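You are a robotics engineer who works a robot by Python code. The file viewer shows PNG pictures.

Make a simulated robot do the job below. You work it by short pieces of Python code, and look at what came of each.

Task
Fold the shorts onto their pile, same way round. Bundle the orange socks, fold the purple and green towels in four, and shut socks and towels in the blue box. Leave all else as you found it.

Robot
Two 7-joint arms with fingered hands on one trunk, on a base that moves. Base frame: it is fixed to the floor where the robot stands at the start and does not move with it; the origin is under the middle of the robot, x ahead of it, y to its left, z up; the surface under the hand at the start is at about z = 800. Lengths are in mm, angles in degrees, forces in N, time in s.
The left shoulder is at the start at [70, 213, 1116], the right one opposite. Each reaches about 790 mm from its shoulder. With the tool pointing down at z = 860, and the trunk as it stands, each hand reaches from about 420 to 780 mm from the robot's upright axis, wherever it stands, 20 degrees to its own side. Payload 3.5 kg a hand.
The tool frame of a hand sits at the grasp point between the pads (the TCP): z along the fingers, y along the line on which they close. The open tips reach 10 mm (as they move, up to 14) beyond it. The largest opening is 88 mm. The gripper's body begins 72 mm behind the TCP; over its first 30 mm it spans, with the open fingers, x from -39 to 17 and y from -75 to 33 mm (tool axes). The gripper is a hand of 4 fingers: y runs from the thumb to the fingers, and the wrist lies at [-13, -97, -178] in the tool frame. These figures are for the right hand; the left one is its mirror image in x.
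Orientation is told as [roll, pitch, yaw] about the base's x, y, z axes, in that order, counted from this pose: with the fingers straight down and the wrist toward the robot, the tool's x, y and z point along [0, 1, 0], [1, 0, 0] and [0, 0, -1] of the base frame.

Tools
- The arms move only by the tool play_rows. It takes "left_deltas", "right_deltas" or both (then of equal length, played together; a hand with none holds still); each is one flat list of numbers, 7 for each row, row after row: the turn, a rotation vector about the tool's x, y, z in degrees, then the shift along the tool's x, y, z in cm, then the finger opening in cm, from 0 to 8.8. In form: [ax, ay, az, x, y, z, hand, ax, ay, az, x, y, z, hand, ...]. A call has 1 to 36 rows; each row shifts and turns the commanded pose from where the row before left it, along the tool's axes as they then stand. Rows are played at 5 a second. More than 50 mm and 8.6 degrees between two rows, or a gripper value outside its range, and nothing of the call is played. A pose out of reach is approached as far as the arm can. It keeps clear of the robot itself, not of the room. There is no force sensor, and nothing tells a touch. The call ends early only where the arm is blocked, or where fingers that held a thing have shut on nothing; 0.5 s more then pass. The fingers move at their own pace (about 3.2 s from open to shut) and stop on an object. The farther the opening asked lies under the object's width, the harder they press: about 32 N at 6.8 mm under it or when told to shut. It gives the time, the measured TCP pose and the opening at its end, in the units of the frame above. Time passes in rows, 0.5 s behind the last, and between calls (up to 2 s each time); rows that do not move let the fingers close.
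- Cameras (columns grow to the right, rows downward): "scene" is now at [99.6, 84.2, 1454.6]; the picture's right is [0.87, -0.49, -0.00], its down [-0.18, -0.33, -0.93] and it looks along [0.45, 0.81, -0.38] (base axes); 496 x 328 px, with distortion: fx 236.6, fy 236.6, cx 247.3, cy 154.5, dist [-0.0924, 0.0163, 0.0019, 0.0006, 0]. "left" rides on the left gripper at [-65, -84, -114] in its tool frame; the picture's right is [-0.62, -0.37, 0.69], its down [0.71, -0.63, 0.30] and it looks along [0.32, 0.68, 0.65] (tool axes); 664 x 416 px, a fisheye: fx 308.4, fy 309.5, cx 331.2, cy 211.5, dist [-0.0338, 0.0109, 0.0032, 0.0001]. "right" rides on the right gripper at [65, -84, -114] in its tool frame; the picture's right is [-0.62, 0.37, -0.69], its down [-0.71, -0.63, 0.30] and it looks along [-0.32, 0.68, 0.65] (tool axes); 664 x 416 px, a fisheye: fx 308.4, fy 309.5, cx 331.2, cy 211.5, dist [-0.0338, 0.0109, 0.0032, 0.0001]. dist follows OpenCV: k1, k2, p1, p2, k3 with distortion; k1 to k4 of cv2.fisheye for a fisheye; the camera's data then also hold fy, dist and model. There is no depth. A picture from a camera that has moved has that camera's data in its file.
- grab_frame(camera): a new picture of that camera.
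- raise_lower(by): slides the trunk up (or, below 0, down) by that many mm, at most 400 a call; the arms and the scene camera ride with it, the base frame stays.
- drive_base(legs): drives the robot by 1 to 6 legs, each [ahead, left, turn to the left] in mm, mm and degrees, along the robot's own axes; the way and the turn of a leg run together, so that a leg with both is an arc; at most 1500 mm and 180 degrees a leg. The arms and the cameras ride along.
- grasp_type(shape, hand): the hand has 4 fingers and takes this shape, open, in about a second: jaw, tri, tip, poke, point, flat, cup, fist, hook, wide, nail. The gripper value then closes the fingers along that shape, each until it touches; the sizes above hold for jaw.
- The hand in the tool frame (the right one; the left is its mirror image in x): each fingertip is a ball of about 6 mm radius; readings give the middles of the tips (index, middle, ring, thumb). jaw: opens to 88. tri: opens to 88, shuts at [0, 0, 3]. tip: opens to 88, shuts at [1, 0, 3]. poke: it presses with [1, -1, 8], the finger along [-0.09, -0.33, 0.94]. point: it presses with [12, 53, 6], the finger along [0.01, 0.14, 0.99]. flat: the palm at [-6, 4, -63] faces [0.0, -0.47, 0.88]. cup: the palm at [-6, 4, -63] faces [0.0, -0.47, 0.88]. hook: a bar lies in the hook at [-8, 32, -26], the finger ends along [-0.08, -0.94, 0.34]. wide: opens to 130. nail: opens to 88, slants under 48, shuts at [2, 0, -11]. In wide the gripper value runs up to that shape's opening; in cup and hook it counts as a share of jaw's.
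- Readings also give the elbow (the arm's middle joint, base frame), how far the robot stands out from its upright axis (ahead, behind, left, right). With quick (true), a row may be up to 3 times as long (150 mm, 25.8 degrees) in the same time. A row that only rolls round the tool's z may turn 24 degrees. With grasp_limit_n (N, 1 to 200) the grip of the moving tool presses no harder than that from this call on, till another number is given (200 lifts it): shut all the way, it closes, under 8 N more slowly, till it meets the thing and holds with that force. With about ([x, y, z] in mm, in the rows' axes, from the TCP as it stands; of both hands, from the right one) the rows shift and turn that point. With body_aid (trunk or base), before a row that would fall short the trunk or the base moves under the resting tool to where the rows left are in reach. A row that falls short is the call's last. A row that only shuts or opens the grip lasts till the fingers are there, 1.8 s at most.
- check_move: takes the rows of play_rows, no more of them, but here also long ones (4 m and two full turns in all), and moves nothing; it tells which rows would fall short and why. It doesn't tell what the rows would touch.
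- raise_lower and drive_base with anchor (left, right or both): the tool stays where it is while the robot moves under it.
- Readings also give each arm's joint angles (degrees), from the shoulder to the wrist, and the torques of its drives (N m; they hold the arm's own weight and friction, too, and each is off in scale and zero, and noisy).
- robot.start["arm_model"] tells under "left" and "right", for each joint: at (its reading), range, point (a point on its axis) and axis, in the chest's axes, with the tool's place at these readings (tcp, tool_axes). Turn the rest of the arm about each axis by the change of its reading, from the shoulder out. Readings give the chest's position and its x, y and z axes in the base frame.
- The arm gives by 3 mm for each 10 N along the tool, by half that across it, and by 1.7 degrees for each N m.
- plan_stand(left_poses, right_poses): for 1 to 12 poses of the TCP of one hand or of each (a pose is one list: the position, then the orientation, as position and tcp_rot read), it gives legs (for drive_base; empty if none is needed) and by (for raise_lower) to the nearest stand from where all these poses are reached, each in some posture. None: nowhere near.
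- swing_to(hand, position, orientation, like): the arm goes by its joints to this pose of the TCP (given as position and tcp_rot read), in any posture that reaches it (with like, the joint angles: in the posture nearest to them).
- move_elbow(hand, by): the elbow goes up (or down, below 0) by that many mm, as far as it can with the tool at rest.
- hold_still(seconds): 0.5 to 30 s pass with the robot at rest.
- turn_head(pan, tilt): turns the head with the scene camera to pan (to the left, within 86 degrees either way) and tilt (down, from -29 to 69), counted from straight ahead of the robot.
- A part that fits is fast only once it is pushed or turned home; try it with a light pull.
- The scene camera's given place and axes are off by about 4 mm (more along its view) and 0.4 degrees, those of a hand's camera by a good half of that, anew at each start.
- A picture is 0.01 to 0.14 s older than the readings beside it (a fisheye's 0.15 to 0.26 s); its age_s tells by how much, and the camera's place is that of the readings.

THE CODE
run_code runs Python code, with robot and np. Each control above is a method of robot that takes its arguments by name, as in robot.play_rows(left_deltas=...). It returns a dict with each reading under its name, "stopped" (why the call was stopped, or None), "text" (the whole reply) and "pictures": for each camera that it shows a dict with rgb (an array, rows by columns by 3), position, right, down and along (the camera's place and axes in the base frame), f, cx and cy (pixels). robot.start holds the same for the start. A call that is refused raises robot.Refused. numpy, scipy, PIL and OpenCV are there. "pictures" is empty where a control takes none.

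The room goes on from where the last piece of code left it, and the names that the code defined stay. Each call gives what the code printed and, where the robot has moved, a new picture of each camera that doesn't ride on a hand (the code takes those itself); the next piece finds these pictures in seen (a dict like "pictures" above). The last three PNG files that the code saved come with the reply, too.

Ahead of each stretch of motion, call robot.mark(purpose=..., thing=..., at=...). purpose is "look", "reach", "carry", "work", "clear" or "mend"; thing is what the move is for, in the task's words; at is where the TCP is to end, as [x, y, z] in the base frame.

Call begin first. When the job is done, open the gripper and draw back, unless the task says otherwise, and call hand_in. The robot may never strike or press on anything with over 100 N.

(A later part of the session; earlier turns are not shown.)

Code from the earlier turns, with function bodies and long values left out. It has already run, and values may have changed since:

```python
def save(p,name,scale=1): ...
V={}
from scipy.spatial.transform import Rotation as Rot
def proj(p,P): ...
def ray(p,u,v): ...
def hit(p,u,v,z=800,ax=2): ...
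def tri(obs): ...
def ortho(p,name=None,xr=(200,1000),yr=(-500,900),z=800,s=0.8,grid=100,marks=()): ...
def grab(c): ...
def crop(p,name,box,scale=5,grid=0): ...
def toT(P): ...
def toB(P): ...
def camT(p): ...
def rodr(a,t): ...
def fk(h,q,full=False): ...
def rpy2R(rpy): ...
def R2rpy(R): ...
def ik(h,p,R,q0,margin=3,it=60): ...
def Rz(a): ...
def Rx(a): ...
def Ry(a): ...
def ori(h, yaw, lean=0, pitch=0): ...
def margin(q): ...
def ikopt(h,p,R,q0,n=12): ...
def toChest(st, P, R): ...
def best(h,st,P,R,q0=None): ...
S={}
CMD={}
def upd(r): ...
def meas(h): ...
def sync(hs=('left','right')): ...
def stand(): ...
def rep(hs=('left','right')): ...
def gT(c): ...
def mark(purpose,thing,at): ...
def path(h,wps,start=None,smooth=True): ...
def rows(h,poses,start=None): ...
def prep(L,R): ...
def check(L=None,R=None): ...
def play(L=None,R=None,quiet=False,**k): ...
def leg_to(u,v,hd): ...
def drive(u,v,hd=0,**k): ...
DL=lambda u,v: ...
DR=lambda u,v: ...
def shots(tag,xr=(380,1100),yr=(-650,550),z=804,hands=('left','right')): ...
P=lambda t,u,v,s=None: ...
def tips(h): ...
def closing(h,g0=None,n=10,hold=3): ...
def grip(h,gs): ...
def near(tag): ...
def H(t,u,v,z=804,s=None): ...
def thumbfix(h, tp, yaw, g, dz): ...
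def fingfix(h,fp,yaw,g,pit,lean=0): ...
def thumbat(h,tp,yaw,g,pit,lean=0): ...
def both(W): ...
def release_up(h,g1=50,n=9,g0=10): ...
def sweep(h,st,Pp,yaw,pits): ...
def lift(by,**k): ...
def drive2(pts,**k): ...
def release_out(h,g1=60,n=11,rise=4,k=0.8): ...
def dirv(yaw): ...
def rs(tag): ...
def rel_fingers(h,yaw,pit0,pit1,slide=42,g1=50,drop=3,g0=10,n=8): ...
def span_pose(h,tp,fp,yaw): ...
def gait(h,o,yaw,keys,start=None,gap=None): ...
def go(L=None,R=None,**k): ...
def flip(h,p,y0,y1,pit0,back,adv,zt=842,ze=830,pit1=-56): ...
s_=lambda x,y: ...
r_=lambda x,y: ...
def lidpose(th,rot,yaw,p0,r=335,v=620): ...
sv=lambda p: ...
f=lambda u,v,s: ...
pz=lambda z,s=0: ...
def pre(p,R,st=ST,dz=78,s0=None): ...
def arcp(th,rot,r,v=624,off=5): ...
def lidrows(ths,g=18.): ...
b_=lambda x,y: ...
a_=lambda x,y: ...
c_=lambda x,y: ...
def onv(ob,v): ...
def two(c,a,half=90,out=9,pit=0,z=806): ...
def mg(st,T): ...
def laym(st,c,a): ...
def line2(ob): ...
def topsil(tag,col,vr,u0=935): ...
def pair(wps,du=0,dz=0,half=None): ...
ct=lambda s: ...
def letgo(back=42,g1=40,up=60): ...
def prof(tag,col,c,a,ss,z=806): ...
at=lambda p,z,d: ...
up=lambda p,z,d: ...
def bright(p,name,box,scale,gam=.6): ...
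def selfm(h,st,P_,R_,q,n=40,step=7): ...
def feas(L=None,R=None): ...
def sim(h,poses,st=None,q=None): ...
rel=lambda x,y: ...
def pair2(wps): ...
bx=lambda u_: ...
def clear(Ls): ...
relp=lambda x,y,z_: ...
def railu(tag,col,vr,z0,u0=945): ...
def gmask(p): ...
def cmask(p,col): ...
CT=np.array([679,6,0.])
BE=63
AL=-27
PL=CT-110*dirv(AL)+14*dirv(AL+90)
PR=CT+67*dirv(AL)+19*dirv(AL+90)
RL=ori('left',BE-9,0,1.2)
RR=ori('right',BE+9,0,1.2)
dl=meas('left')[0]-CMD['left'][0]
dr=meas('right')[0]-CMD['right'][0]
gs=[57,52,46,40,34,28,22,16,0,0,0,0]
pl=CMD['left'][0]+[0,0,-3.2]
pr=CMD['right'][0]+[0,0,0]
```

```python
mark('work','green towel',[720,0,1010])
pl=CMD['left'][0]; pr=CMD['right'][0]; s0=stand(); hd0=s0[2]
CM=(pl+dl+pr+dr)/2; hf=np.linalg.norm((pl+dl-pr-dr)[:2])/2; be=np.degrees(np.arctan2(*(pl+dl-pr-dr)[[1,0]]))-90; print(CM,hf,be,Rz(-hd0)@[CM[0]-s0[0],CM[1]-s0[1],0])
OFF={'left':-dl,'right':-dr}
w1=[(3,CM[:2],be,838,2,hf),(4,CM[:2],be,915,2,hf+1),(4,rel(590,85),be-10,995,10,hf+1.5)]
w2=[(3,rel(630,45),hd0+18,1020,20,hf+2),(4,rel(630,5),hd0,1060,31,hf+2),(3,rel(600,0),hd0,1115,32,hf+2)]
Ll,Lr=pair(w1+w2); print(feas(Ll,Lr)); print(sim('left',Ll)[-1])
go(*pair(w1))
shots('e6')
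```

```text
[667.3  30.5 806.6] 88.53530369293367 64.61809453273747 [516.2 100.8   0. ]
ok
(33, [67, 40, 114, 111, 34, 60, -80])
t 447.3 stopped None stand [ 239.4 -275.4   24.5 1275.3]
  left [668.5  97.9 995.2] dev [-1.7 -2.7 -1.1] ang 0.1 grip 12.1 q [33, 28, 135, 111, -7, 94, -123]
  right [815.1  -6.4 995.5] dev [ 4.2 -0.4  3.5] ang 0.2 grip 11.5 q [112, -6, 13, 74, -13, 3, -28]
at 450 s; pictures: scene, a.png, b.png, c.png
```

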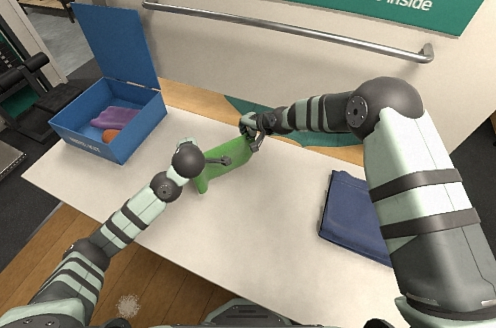

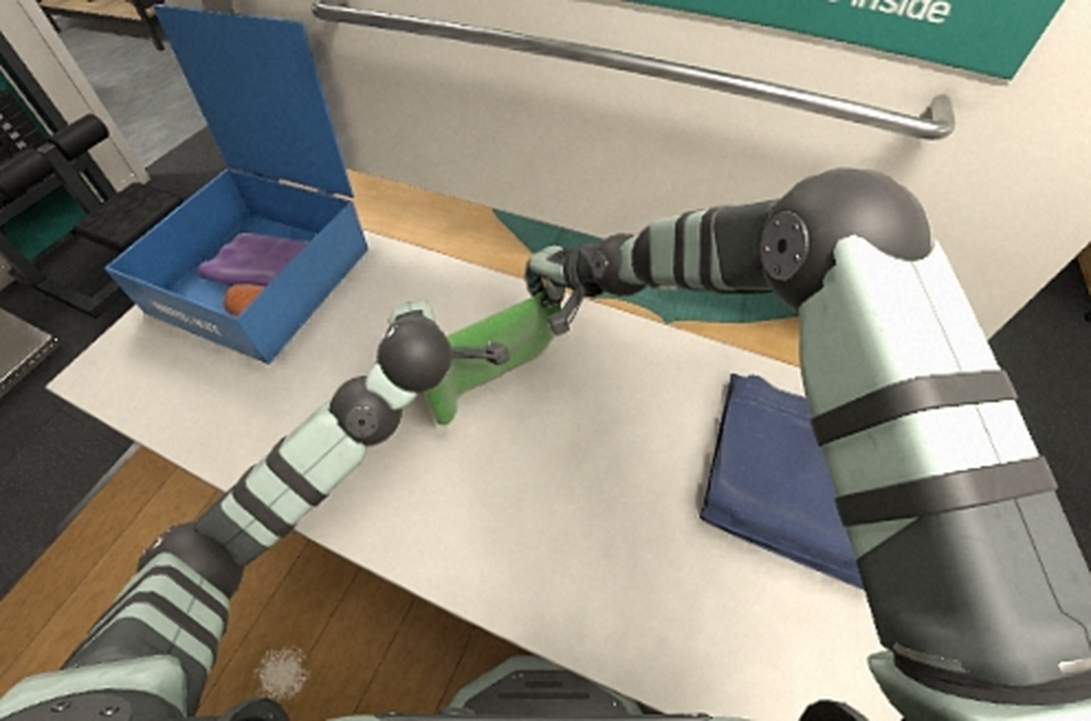

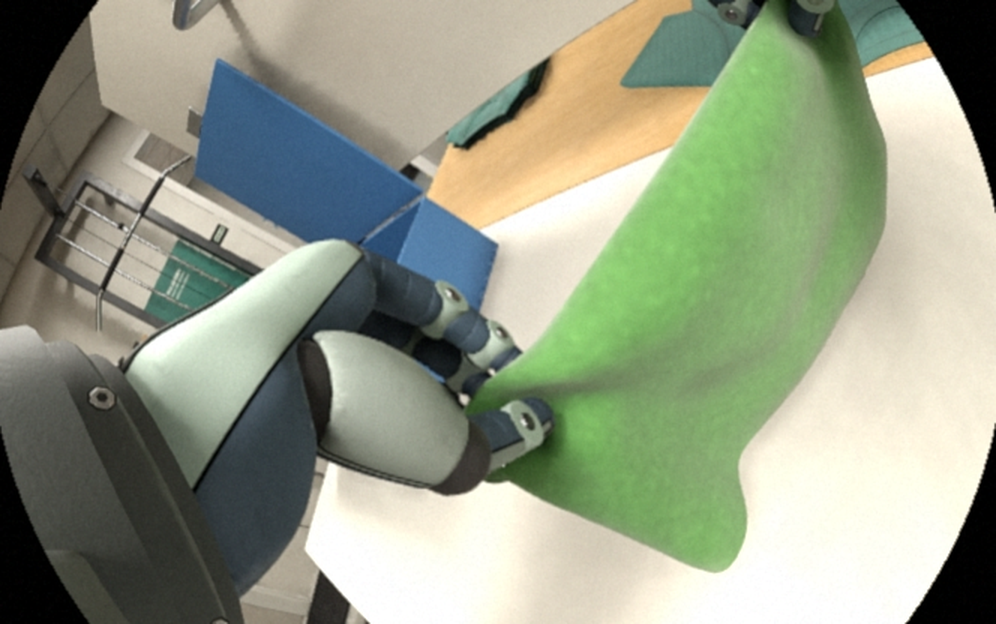

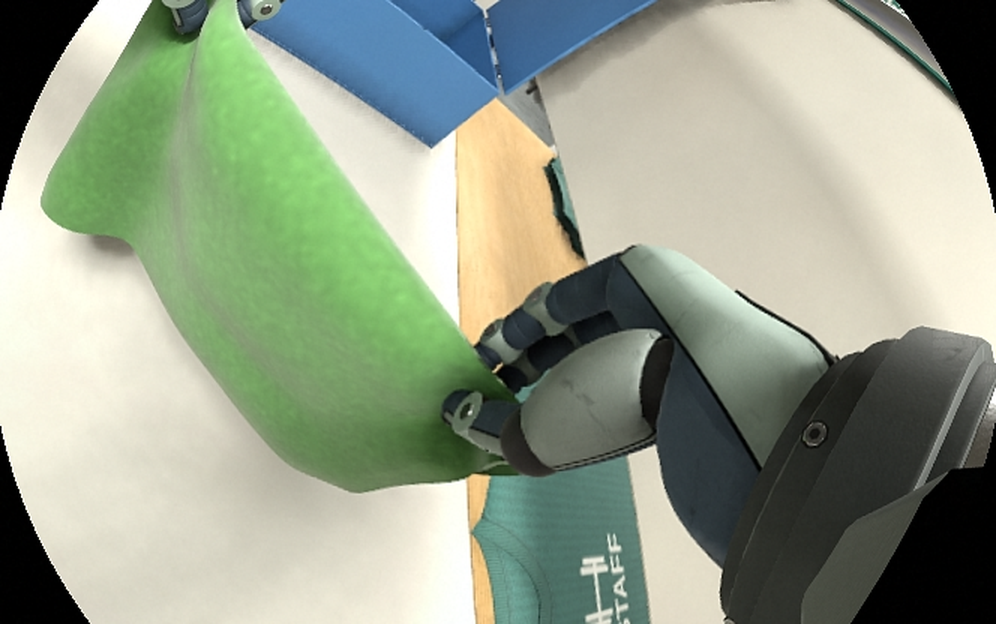

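```python
mark('carry','green towel',[785,630,855])
go(*pair(w2))
drive(236,622,1.7)
shots('e7'); print(toT(S['left_elbow']),toT(S['right_elbow']))
```

```text
t 452.3 stopped None stand [ 239.3 -275.4   24.5 1275.4]
  left [ 749.7   54.7 1114.4] dev [-0.7 -2.9 -1.9] ang 0.4 grip 9.4 q [49, 33, 135, 113, 30, 66, -101]
  right [ 823.7 -110.2 1114.7] dev [ 4.3 -0.8  2.7] ang 0.1 grip 11.3 q [134, 7, 23, 114, 15, 47, -8]
t 457.8 stopped None stand [ 228.4  629.1    1.3 1275.2]
  left [ 826.4  727.8 1114.4] dev [-0.7 -2.9 -1.9] ang 0.0 grip 9.4 q [49, 33, 135, 113, 30, 66, -101]
  right [ 829.8  547.  1114.9] dev [ 4.3 -0.8  2.7] ang 0.0 grip 11.2 q [134, 7, 23, 114, 15, 47, -8]
[ 500.   991.2 1120.9] [ 531.4  399.6 1461.1]
at 458 s; pictures: scene, a.png, b.png, c.png
```

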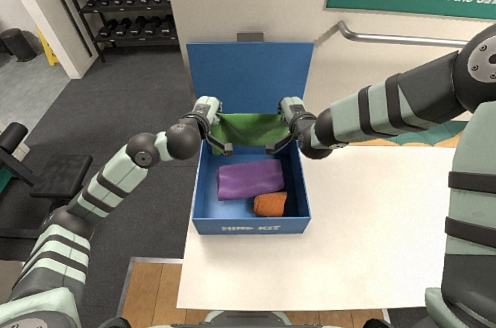

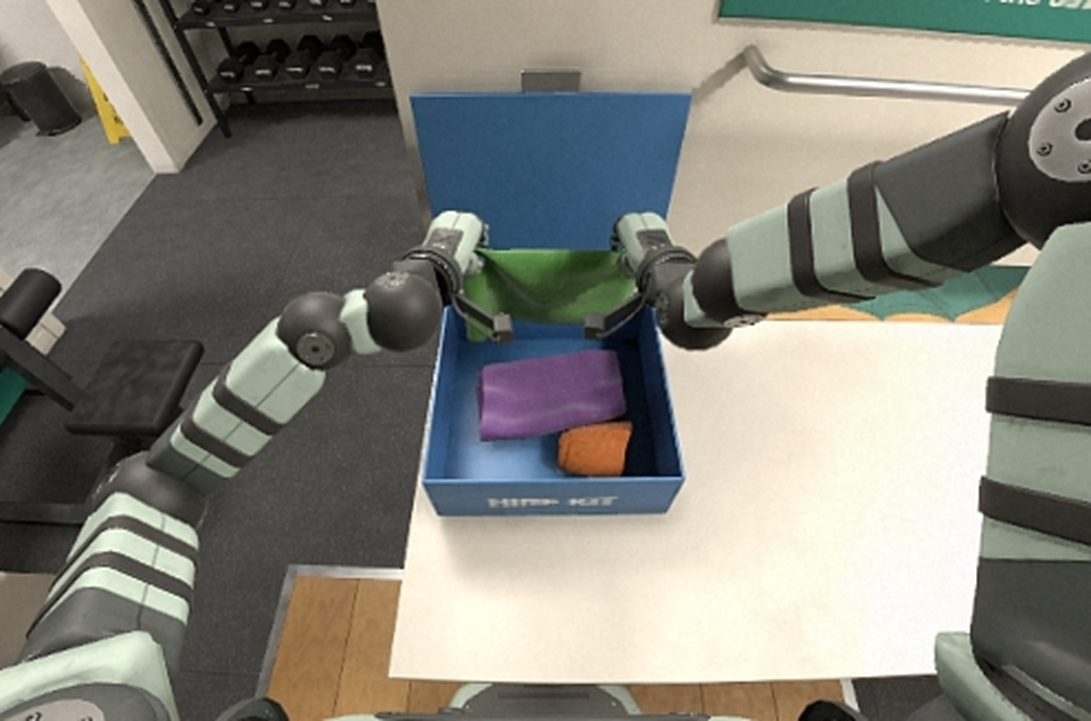

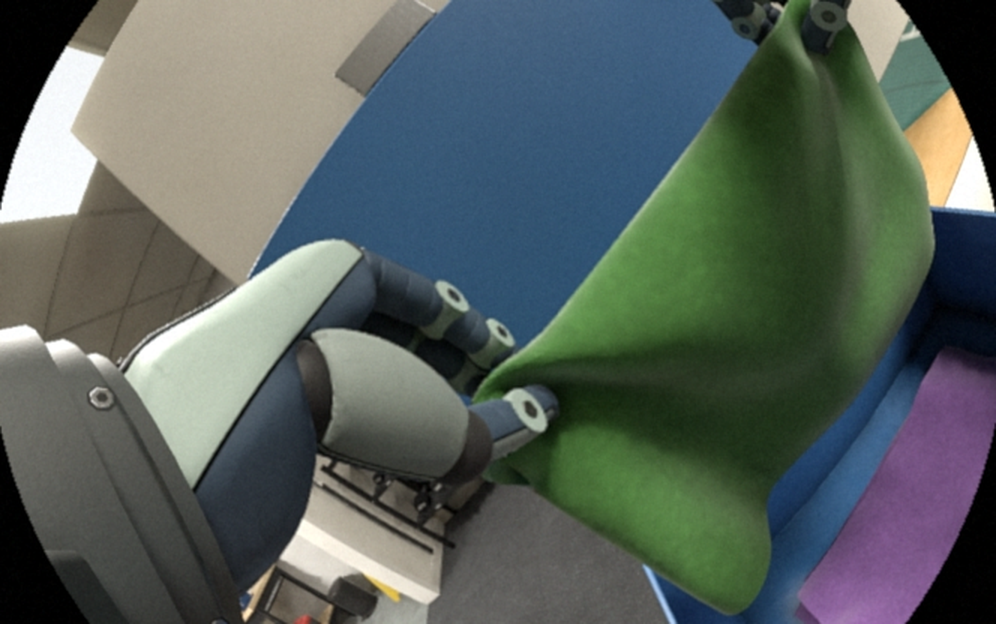

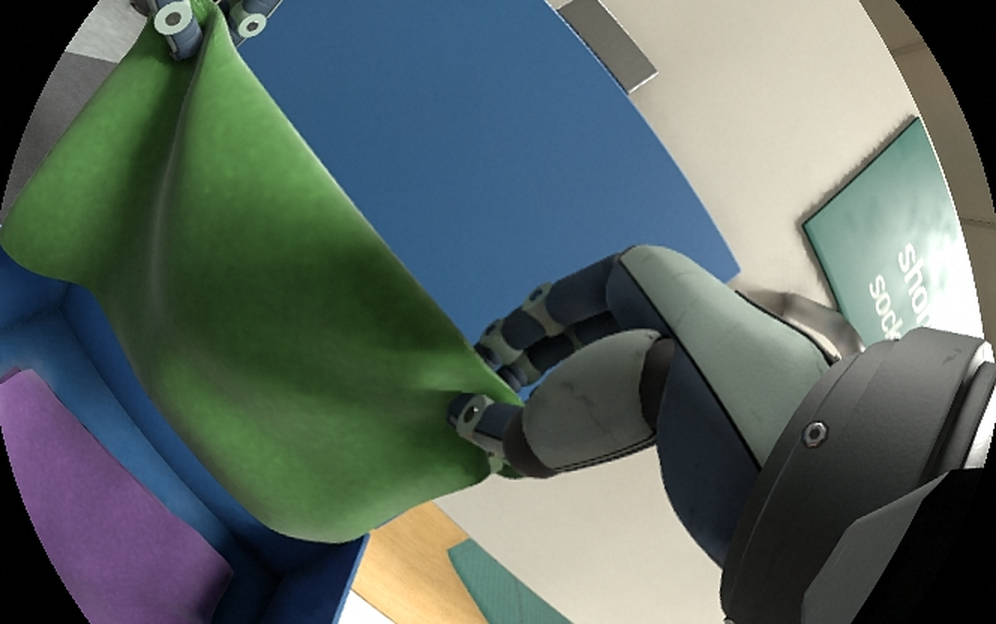

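```python
A='e7'
print('LB',tri([P(A+'l',738,612),P(A+'r',0,240)]),tri([P(A+'l',738,612),P(A,475,342)]),'RB?',tri([P(A+'l',933,240),P(A+'r',335,542)]),'mid',tri([P(A+'l',800,450),P(A+'r',140,370)]))
print('rim FL,FR',H(A,423,480,930),H(A,683,479,930),'was',H('c8',431,477,930),H('c8',692,480,930))
print('lid top',tri([P(A+'r',741,271),P(A,691,94)]),'was',tri([P('c8r',785,279),P('c8',704,94)]))
print('purple',[H(A,*q).round() for q in [(481,440,812),(484,366,818),(616,350,835),(626,416,835)]])
print('socks',[H(A,*q).round() for q in [(559,450,828),(630,423,815),(595,476,820)]])
print('purple far R',tri([P(A+'l',945,349),P(A+'r',232,574),P(A,616,350)]),'far L',tri([P(A+'l',800,597),P(A+'r',30,370),P(A,484,366)]))
```

```text
LB (array([798.2, 745.5, 978.6]), [3.7, 3.7]) (array([ 763.2,  728.5, 1037.7]), [3.5, 3.5]) RB? (array([880. , 510.7, 951.8]), [12.3, 12.3]) mid (array([897.4, 673.8, 910.2]), [2.7, 2.7])
rim FL,FR [622.3 796.5 930. ] [629.9 459.  930. ] was [638.1 792.9 930. ] [643.8 454.2 930. ]
lid top (array([ 985. ,  464.3, 1262.4]), [0.7, 0.7]) was (array([ 998.6,  459.1, 1262.8]), [0.7, 0.7])
purple [array([741., 743., 812.]), array([882., 750., 818.]), array([909., 518., 835.]), array([777., 511., 835.])]
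socks [array([719., 618., 828.]), array([775., 502., 815.]), array([680., 563., 820.])]
purple far R (array([904.7, 520.3, 823.3]), [8.8, 2.8, 10.9]) far L (array([854. , 742.6, 843.9]), [10.0, 5.8, 8.6])
at 458 s; pictures: none, as the robot has not moved
```

```python
upd(robot.move_elbow(hand='left',by=220)); print(S['left_joint angles'])
OFF={'left':CMD['left'][0]-meas('left')[0],'right':CMD['right'][0]-meas('right')[0]}; print(OFF)
YB=3; bx=lambda u_:(u_,630+(u_-786)*.04)
def pair3(wps):
    """(n,(u,v),yaw,z,pitch,half,outL,outR,dzR)"""
    LL=[];LR=[]
    for n,c,a,z_,p_,hf_,oL,oR,dz in wps:
        c=np.array([c[0],c[1],z_],float)
        LL.append((n,c+hf_*dirv(a+90)+OFF['left'],ori('left',a-oL,0,p_),None)); LR.append((n,c-hf_*dirv(a+90)+OFF['right']+[0,0,dz],ori('right',a+oR,0,p_),None))
    return path('left',LL),path('right',LR)
Ll,Lr=pair3([(3,bx(850),1,1040,37,hf+1.5,12,10,5),(3,bx(897),0,990,40,hf+1.5,16,10,10)])
go(Ll,Lr)
shots('e8'); crop(V['e8'],'a.png',(175,100,325,230),6); bright(V['e8l'],'b.png',(0,0,664,416),1.5,.7); bright(V['e8r'],'c.png',(0,0,664,416),1.5,.7)
```

```text
[108.1, 34.8, 64.1, 112.8, 32.5, 53.6, -40.7]
{'left': array([0.3, 2.1, 1.6]), 'right': array([-4.5, -1. , -2.1])}
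t 462.7 stopped None stand [ 228.4  629.1    1.3 1275.1]
  left [896.1 724.1 990. ] dev [-1.3 -2.5 -1.6] ang 0.4 grip 9.4 q [94, 21, 36, 84, -26, 43, -65]
  right [ 895.7  544.1 1000. ] dev [3.1 0.7 2.1] ang 0.3 grip 11.2 q [108, 0, 12, 89, -4, 57, -16]
at 464 s; pictures: scene, a.png, b.png, c.png
```

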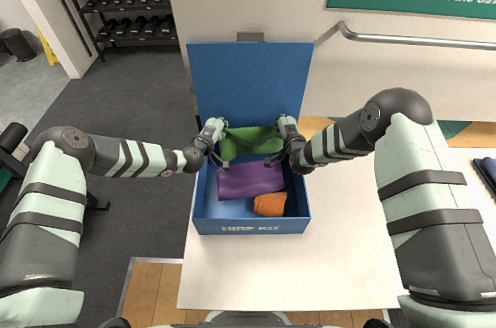

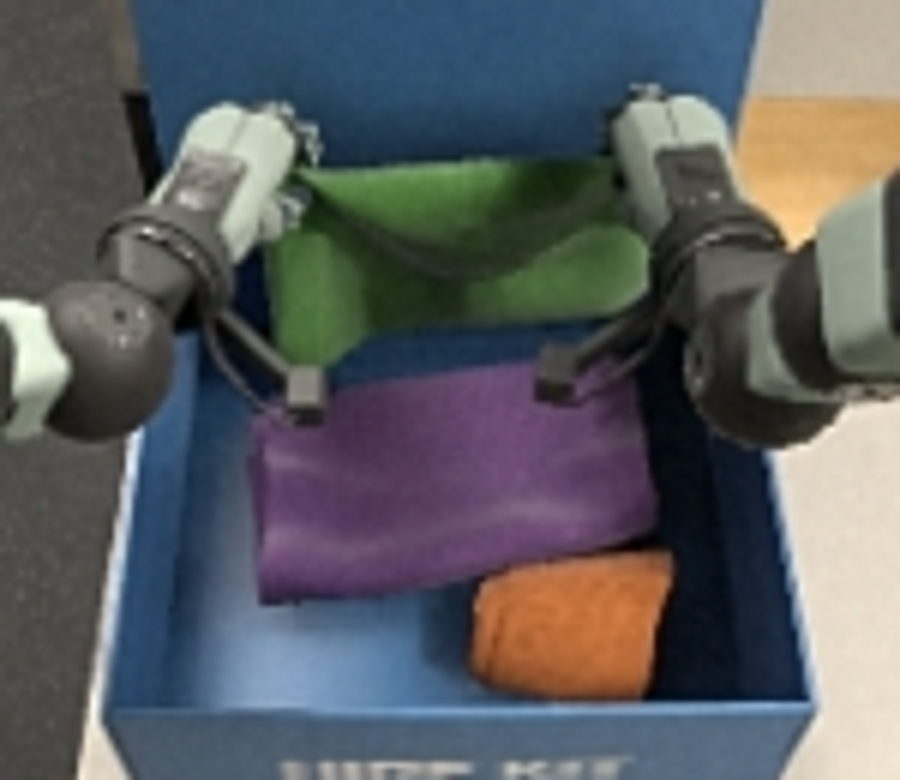

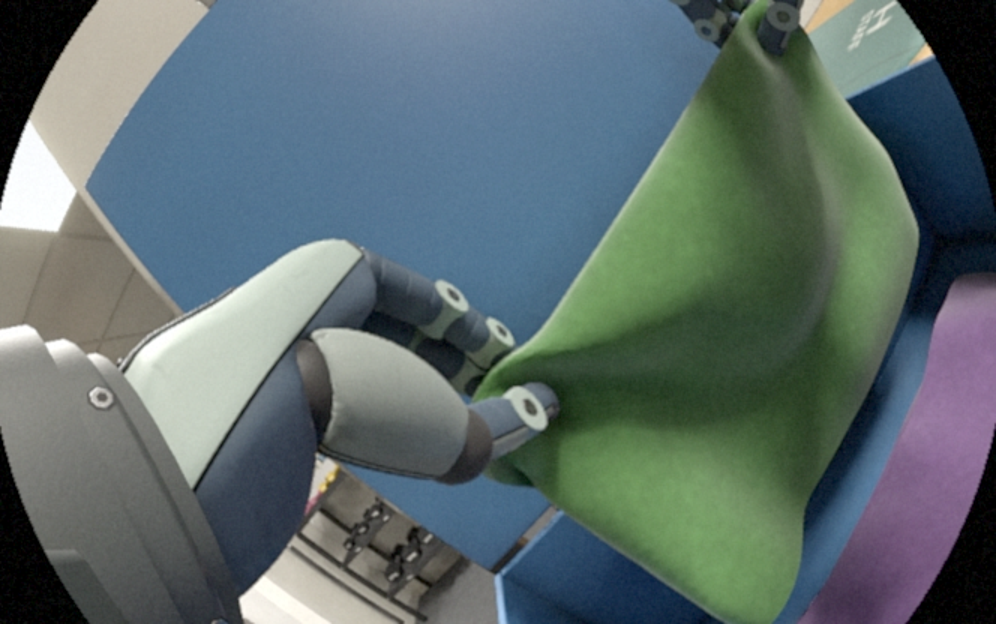

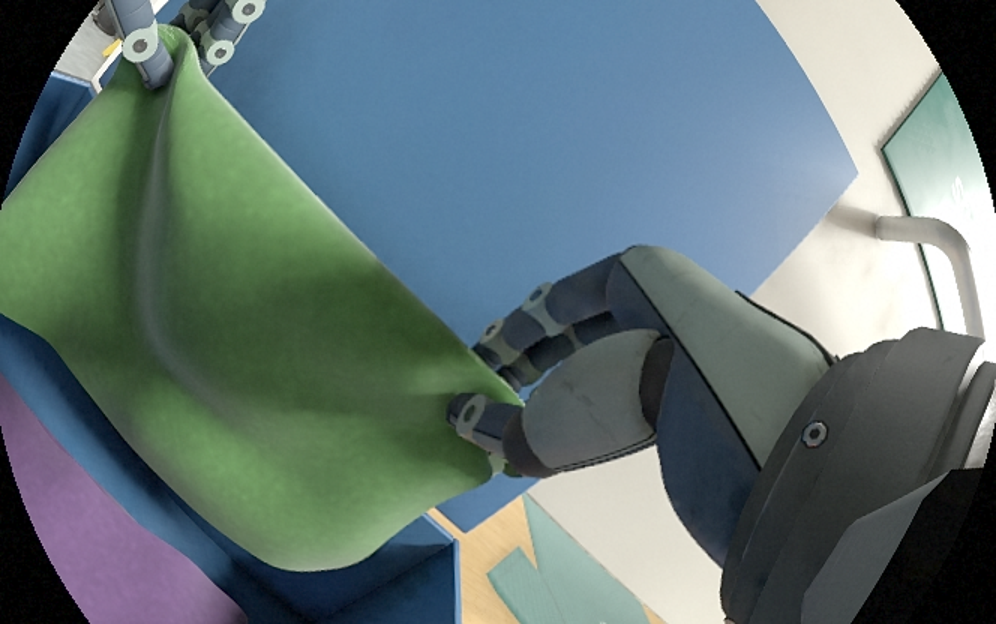

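```python
Ll,Lr=pair3([(2,bx(890),-4,957,40,hf+1.5,13,12,14),(2,bx(868),-2,943,38,hf+1.5,12,10,14),(2,bx(836),1,928,33,hf+1.5,10,9,15)])
clear({'left':Ll,'right':Lr})
go(Ll,Lr)
shots('e9'); crop(V['e9'],'a.png',(175,100,325,230),6); bright(V['e9l'],'b.png',(0,0,664,416),1.5,.7); bright(V['e9r'],'c.png',(0,0,664,416),1.5,.7)
```

```text
left [(145, [747.0, 1011.0]), (130, [746.0, 992.0]), (121, [738.0, 987.0]), (109, [723.0, 983.0]), (100, [705.0, 979.0]), (98, [694.0, 979.0])]
right [(144, [742.0, 1019.0]), (125, [734.0, 1002.0]), (118, [726.0, 997.0]), (112, [716.0, 993.0]), (108, [701.0, 990.0]), (109, [691.0, 991.0])]
t 465.3 stopped None stand [ 228.4  629.1    1.3 1274.5]
  left [833.8 721.  927.7] dev [-1.  -3.2 -1.9] ang 0.1 grip 9.2 q [88, 21, 39, 92, -21, 57, -66]
  right [837.6 542.1 943.6] dev [4.5 1.2 2.7] ang 0.3 grip 11.0 q [104, 0, 12, 96, -2, 62, -15]
at 466 s; pictures: scene, a.png, b.png, c.png
```

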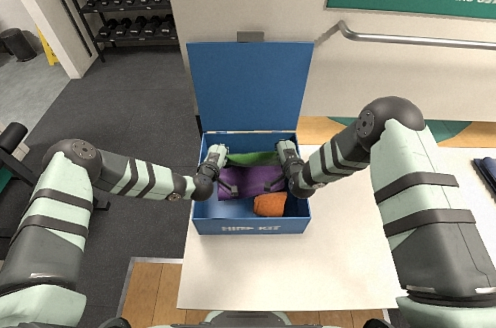

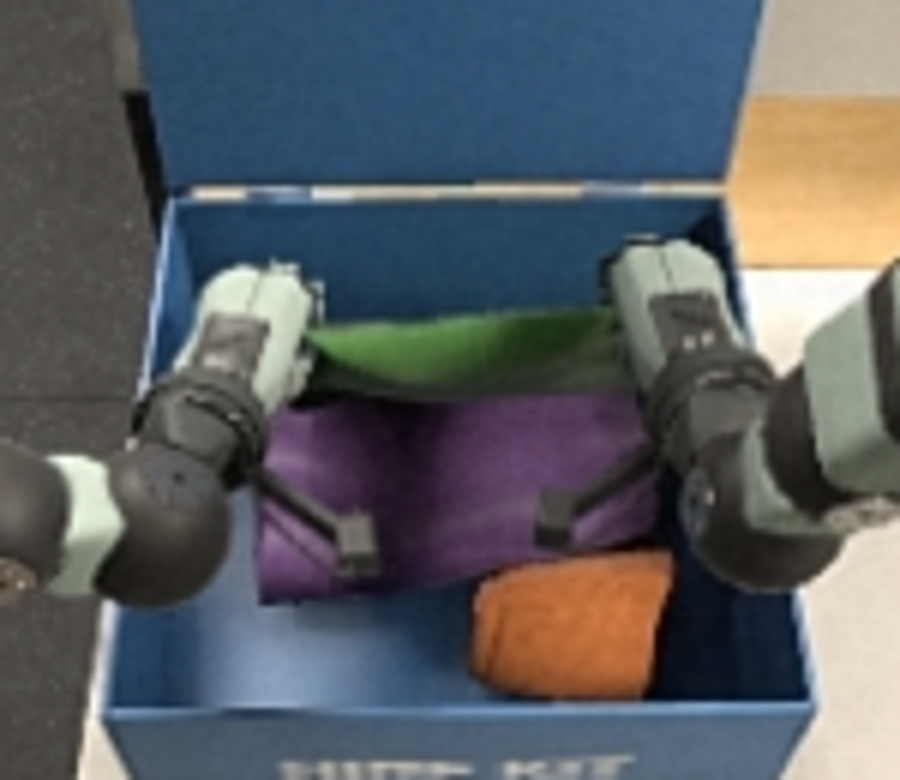

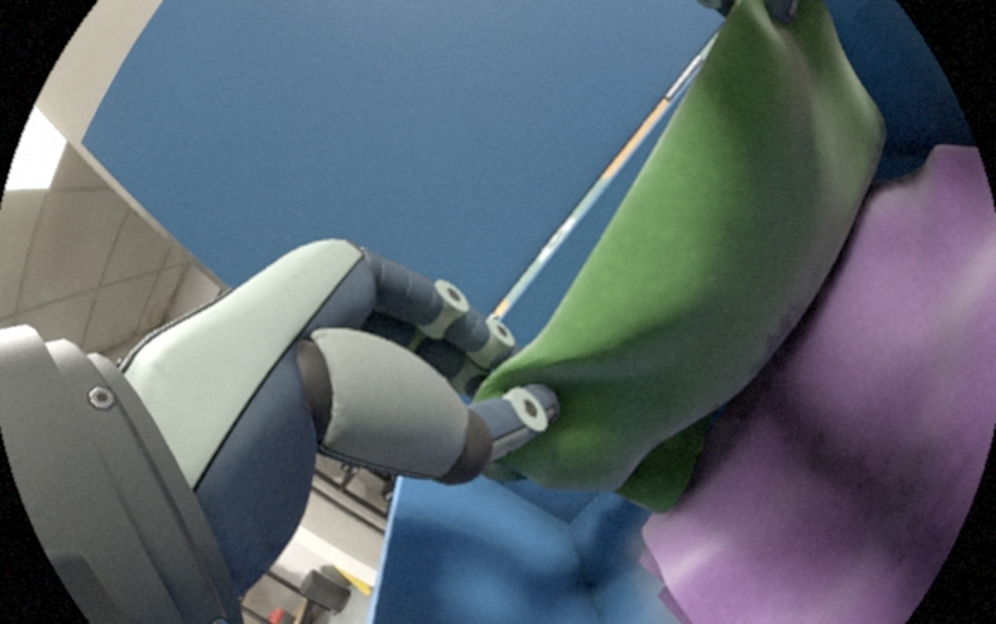

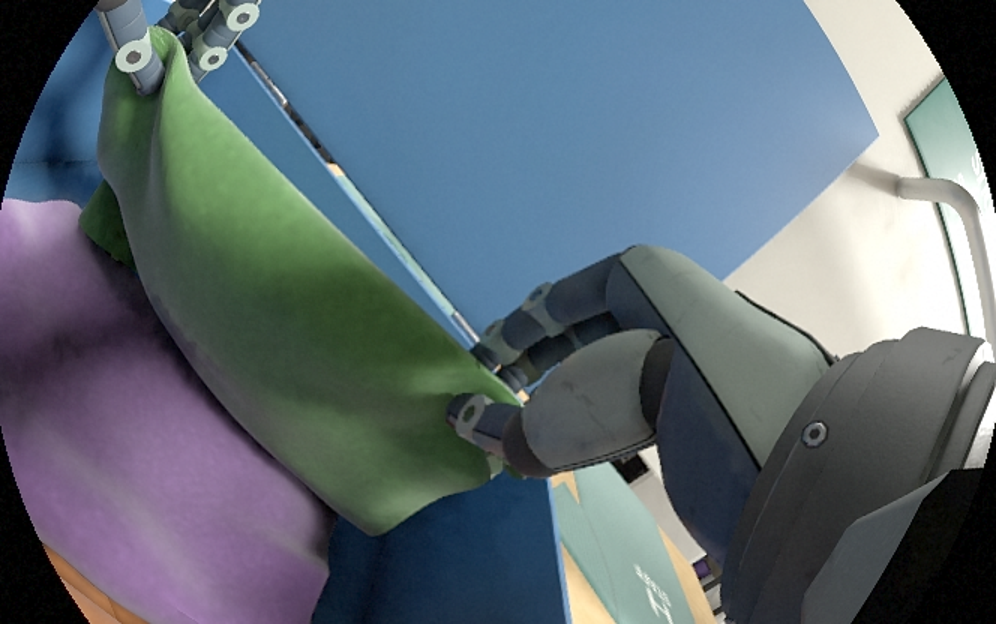

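```python
print(tri([P('e9l',660,513),P('e9r',80,222)]))
Ll,Lr=pair3([(2,bx(805),3,905,23,hf+1.5,9,9,16),(3,bx(772),5,875,10,hf+1.5,9,9,18)])
clear({'left':Ll,'right':Lr})
go(Ll,Lr)
shots('f0'); crop(V['f0'],'a.png',(175,100,325,230),6); bright(V['f0l'],'b.png',(0,0,664,416),1.5,.7); bright(V['f0r'],'c.png',(0,0,664,416),1.5,.7)
```

```text
(array([866. , 737.7, 816.3]), [1.0, 1.0])
left [(104, [686.0, 982.0]), (103, [673.0, 979.0]), (102, [663.0, 975.0]), (101, [656.0, 972.0]), (105, [658.0, 974.0])]
right [(116, [684.0, 994.0]), (116, [673.0, 991.0]), (115, [665.0, 988.0]), (115, [659.0, 986.0]), (120, [660.0, 989.0])]
t 467.0 stopped None stand [ 228.4  629.1    1.3 1275.5]
  left [764.1 718.8 875. ] dev [-0.4 -2.5 -1.6] ang 0.3 grip 7.7 q [76, 28, 67, 97, 27, 54, -49]
  right [779.6 539.8 892.9] dev [4.2 1.1 2. ] ang 0.1 grip 10.4 q [107, 1, 14, 99, 3, 38, -14]
at 467 s; pictures: scene, a.png, b.png, c.png
```

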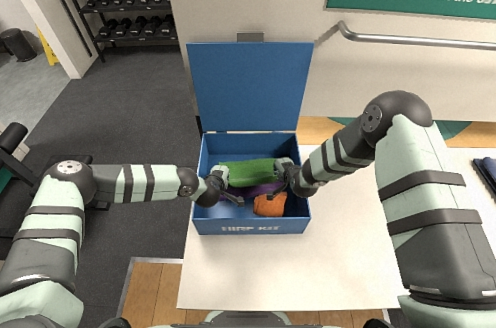

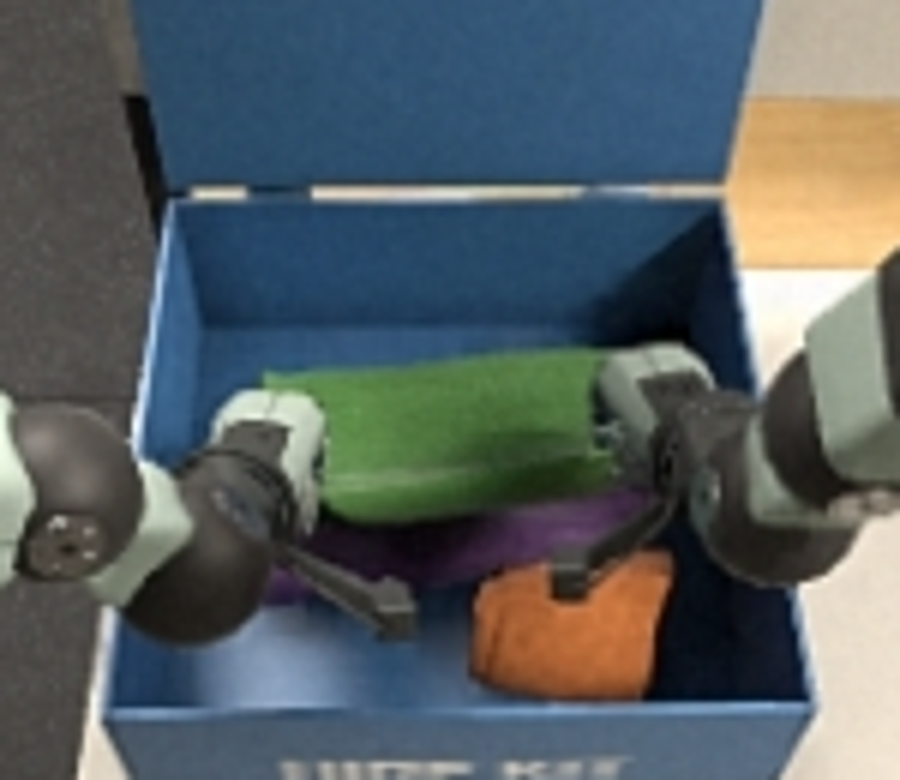

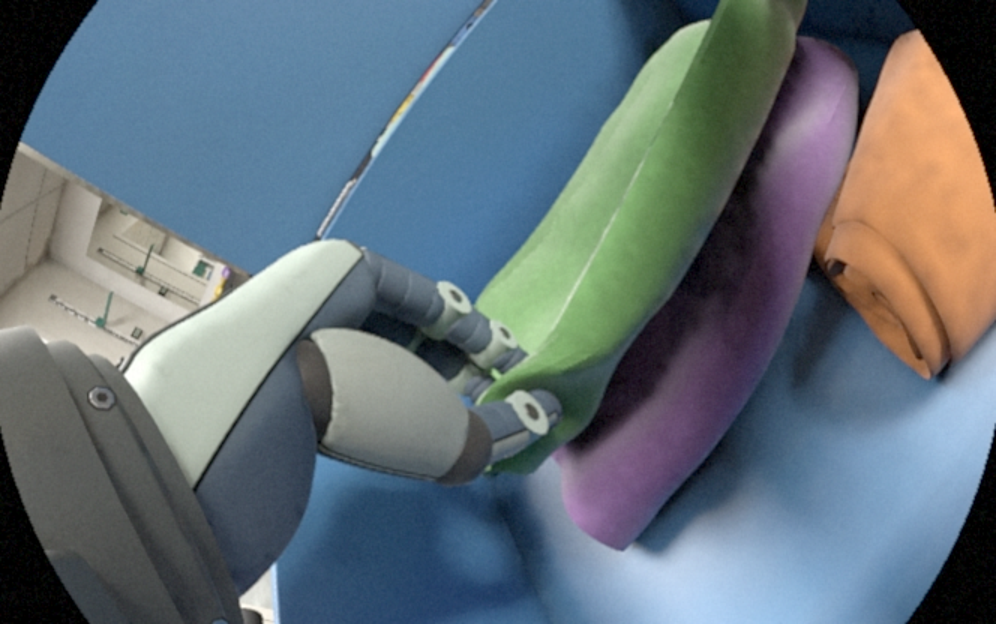

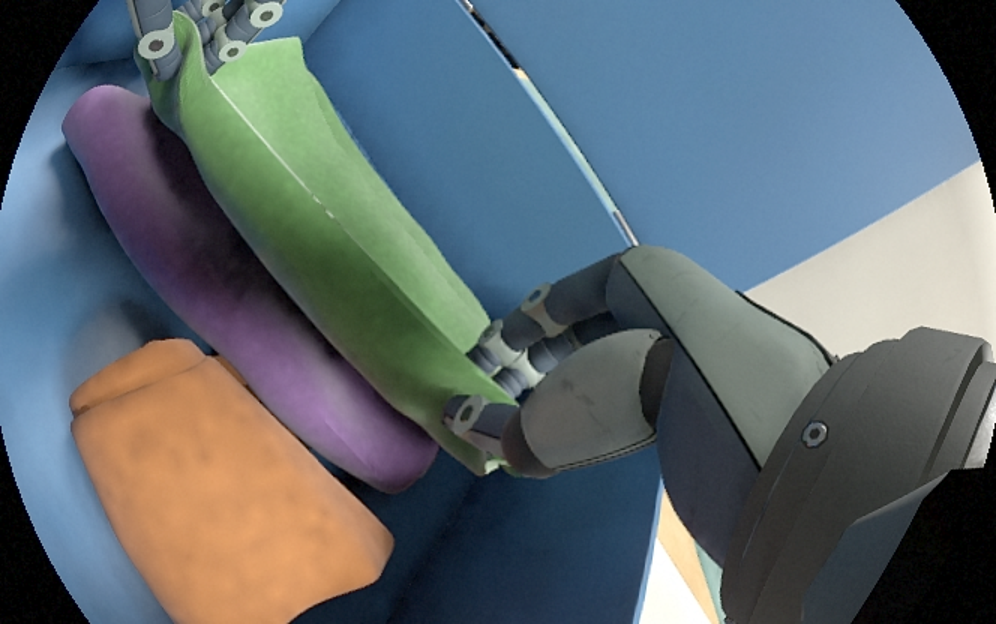

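```python
Ll,Lr=pair3([(3,bx(758),6,848,1,hf+1.5,9,9,20)])
def rel2(h,start,g0,g1=36,n=6,dp=-5):
    p_,R_,_=start; fp=p_+R_@[0,6+g0/2,3]; out=[]
    for k in range(1,n+1):
        g_=g0+(g1-g0)*k/n; Rk=R_@Rx(-dp*k/n); out.append((fp-Rk@[0,6+g_/2,3],Rk,g_))
    return out
Rl_=rel2('left',Ll[-1],9); Rr_=rel2('right',Lr[-1],10)
clear({'left':Ll+Rl_,'right':Lr+Rr_})
print(Rl_[-1][0],Rl_[-1][1][:,2],Ll[-1][1][:,2])
```

```text
left [(105, [659.0, 973.0]), (98, [658.0, 964.0]), (96, [660.0, 962.0]), (98, [659.0, 964.0]), (100, [659.0, 965.0]), (101, [658.0, 966.0]), (103, [658.0, 968.0]), (105, [657.0, 969.0]), (106, [657.0, 971.0])]
right [(121, [662.0, 987.0]), (116, [661.0, 980.0]), (116, [663.0, 978.0]), (118, [663.0, 980.0]), (119, [662.0, 981.0]), (121, [662.0, 983.0]), (123, [661.0, 984.0]), (125, [661.0, 986.0]), (126, [661.0, 987.0])]
[735.8 721.2 851.5] [-0.1  0.  -1. ] [ 0. -0. -1.]
at 467 s; pictures: none, as the robot has not moved
```

```python
go(Ll,Lr)
mark('clear','green towel',[760,630,960])
go(Rl_,Rr_)
shots('f1'); crop(V['f1'],'a.png',(175,100,325,230),6); bright(V['f1l'],'b.png',(0,0,664,416),1.5,.7); bright(V['f1r'],'c.png',(0,0,664,416),1.5,.7)
```

```text
t 468.1 stopped None stand [ 228.4  629.1    1.3 1275.6]
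  left [748.5 717.5 848.9] dev [-0.5 -3.1 -0.7] ang 0.4 grip 6.7 q [73, 25, 72, 91, 39, 47, -43]
  right [767.2 539.1 868.2] dev [4.3 0.8 2.3] ang 0.1 grip 10.4 q [105, 0, 14, 95, 5, 27, -14]
t 469.8 stopped None stand [ 228.4  629.1    1.3 1275.7]
  left [734.9 719.1 849.9] dev [-0.8 -2.2 -1.6] ang 0.4 grip 36.4 q [73, 25, 76, 91, 46, 44, -41]
  right [754.9 535.3 870.4] dev [4.2 0.3 2.6] ang 0.0 grip 34.4 q [106, 0, 14, 95, 7, 21, -13]
at 470 s; pictures: scene, a.png, b.png, c.png
```

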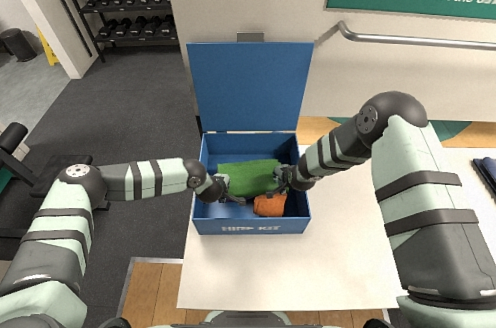

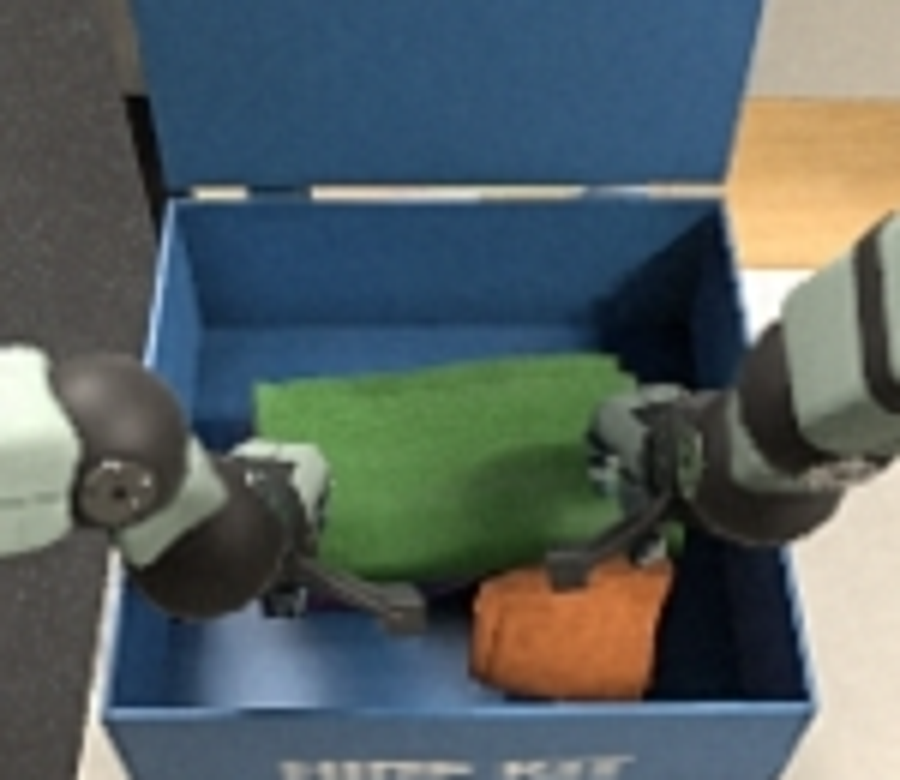

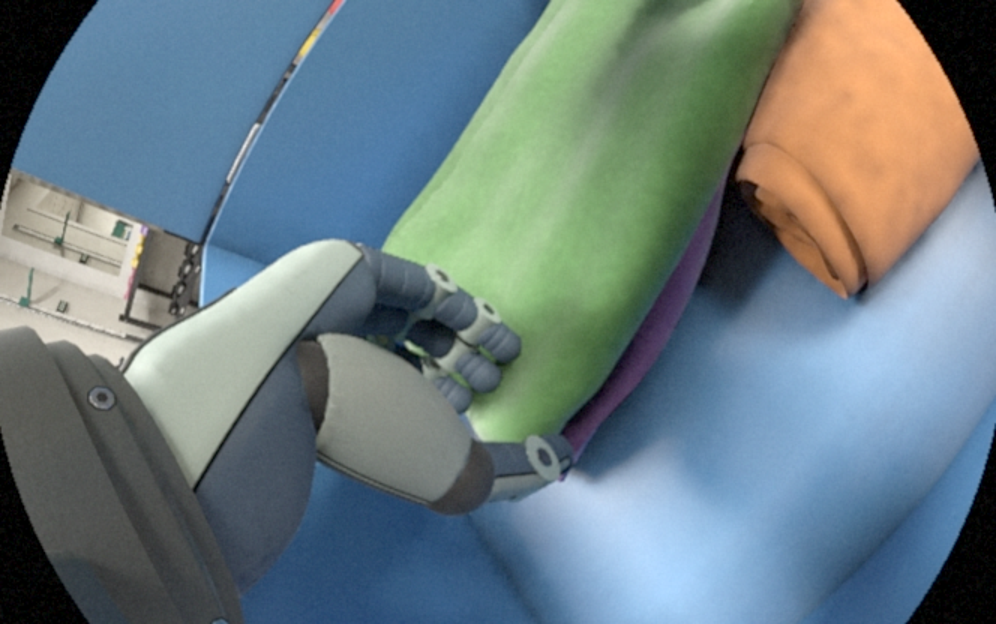

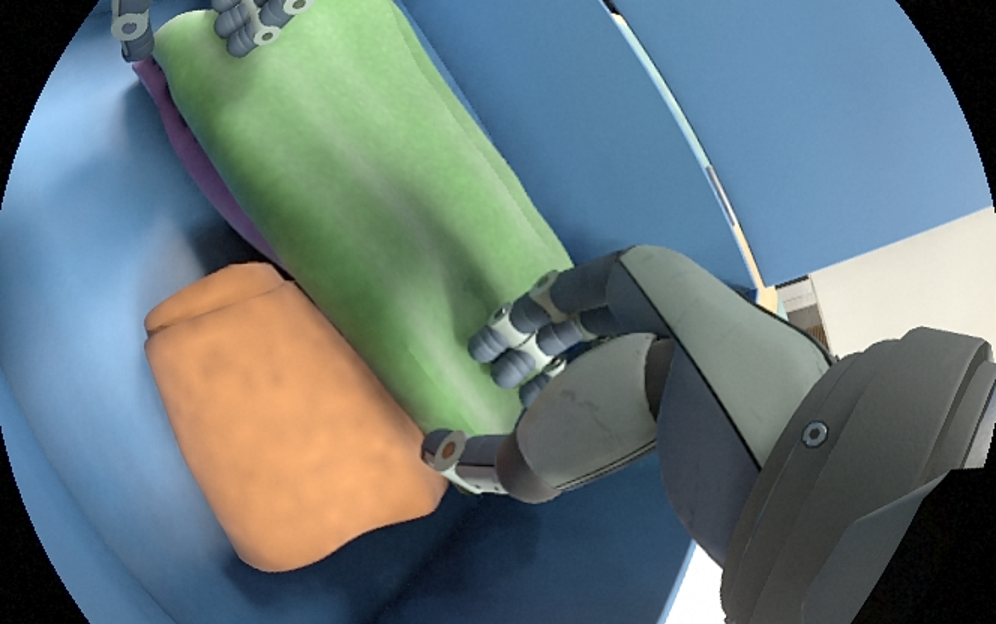

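```python
pl=CMD['left'][0]; pr=CMD['right'][0]
go(path('left',[(2,pl+[0,0,30],None,40),(4,pl+[40,18,140],None,44)]),path('right',[(2,pr+[0,0,30],None,40),(4,pr+[30,-25,125],None,44)]))
shots('f2'); crop(V['f2'],'a.png',(175,100,325,230),6); bright(V['f2l'],'b.png',(0,0,664,416),1.5,.8); bright(V['f2r'],'c.png',(0,0,664,416),1.5,.8)
```

```text
t 471.5 stopped None stand [ 228.4  629.1    1.3 1274.7]
  left [775.1 737.5 990.2] dev [-0.6 -1.8 -1.3] ang 0.2 grip 43.6 q [88, 28, 87, 95, 69, 32, -32]
  right [784.8 510.2 995.4] dev [4.1 0.2 2.6] ang 0.2 grip 43.4 q [127, 5, 14, 102, 7, 7, -14]
at 472 s; pictures: scene, a.png, b.png, c.png
```

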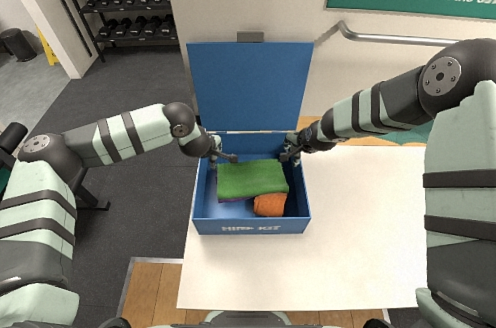

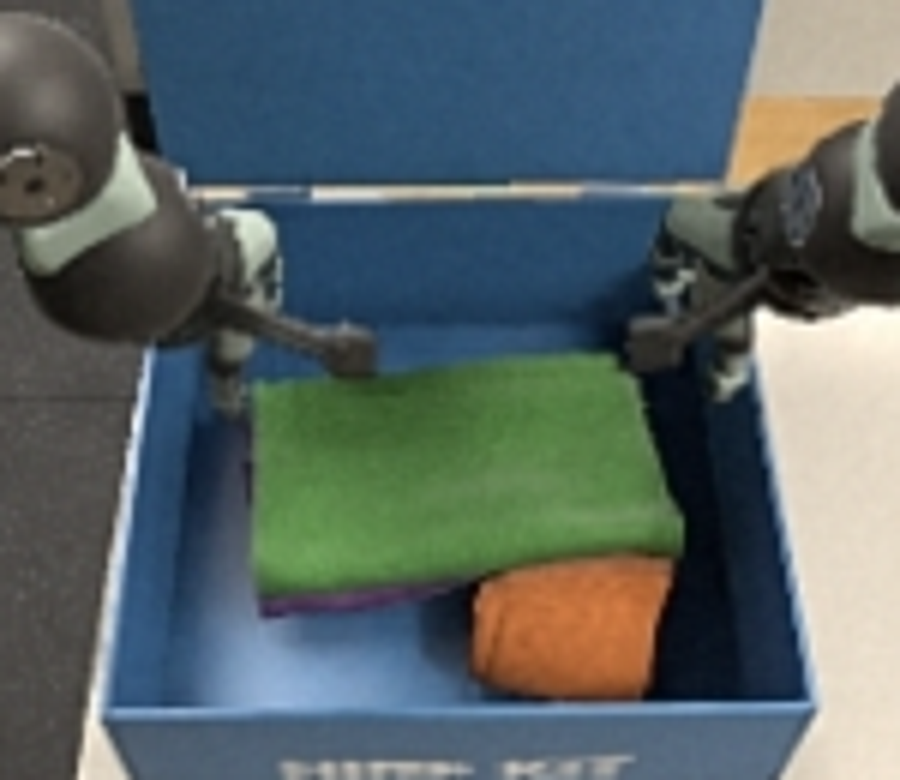

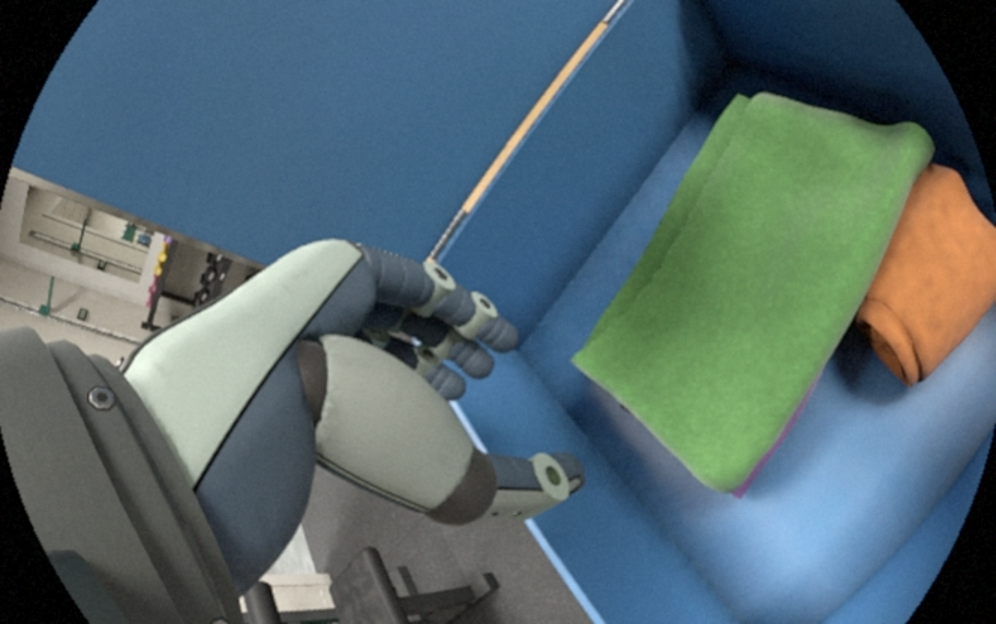

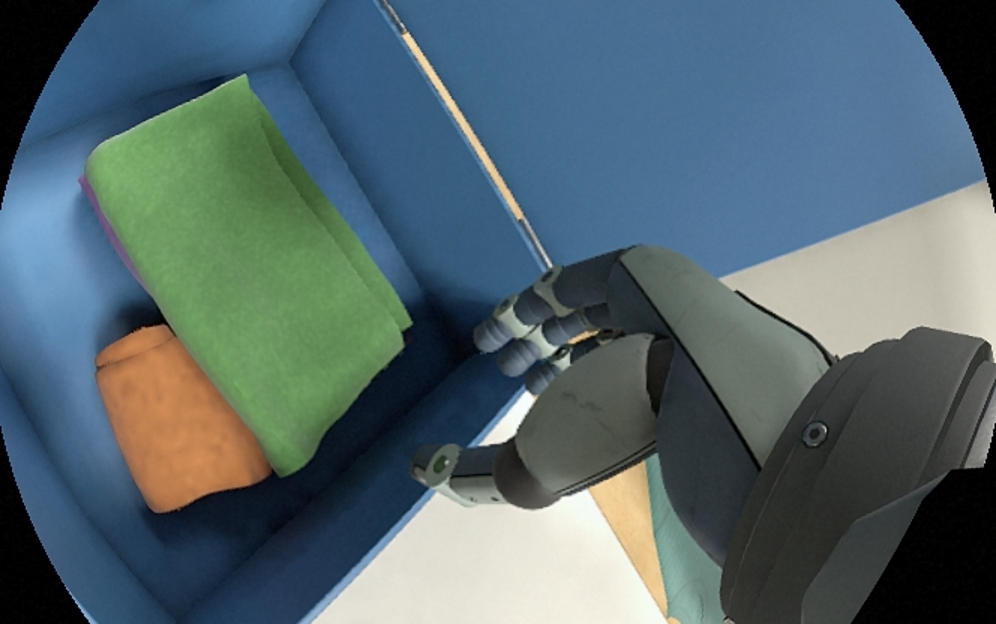

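```python
print('green',[tri([P('f2l',*a),P('f2r',*b)])[0].round() for a,b in (((572,360),(246,74)),((738,95),(412,324)),((757,93),(404,345)),((722,491),(87,160)),((925,128),(285,475)))])
mark('reach','blue box lid',[962,637,1252])
drive(234,486,3.5)
SH=np.array([-14,4,0.])
Rtop=arcp(94,34,332)[1]
pre_=np.array([945,635,1326.])+SH
Ll=path('left',[(5,[820,610,1150],Rot.from_euler('y',20,degrees=True).as_matrix()@ori('left',-18,0,32),40),(5,[890,635,1305],Rtop,36),(3,pre_,None,34)])
Lr=path('right',[(8,[690,255,990],ori('right',15,0,10),50)])
check(Ll,Lr); print(sim('left',Ll)[-1])
```

```text
green [array([858., 758., 850.]), array([892., 530., 842.]), array([879., 521., 841.]), array([728., 742., 826.]), array([748., 508., 878.])]
t 473.4 stopped None stand [ 232.8  486.     3.4 1274.8]
  left [775.2 616.2 990.2] dev [-0.6 -1.8 -1.3] ang 0.0 grip 43.6 q [88, 28, 87, 95, 69, 32, -32]
  right [793.9 390.  995.1] dev [4.1 0.2 2.6] ang 0.0 grip 43.4 q [127, 5, 14, 102, 7, 7, -14]
left n 13 max step 44 mm 4.7 deg
right n 13 max step 31 mm 1.8 deg
every row is in reach
left fingertips at the last pose, as now bent (base frame): [[610.0, 962.0, 1337.0], [611.0, 975.0, 1333.0], [611.0, 989.0, 1331.0], [561.0, 963.0, 1309.0]]
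right fingertips at the last pose, as now bent (base frame): [[545.0, 541.0, 995.0], [555.0, 529.0, 995.0], [564.0, 519.0, 997.0], [505.0, 501.0, 986.0]]
(49, [121, 29, 60, 60, 14, -26, -46])
at 473 s; pictures: scene
```

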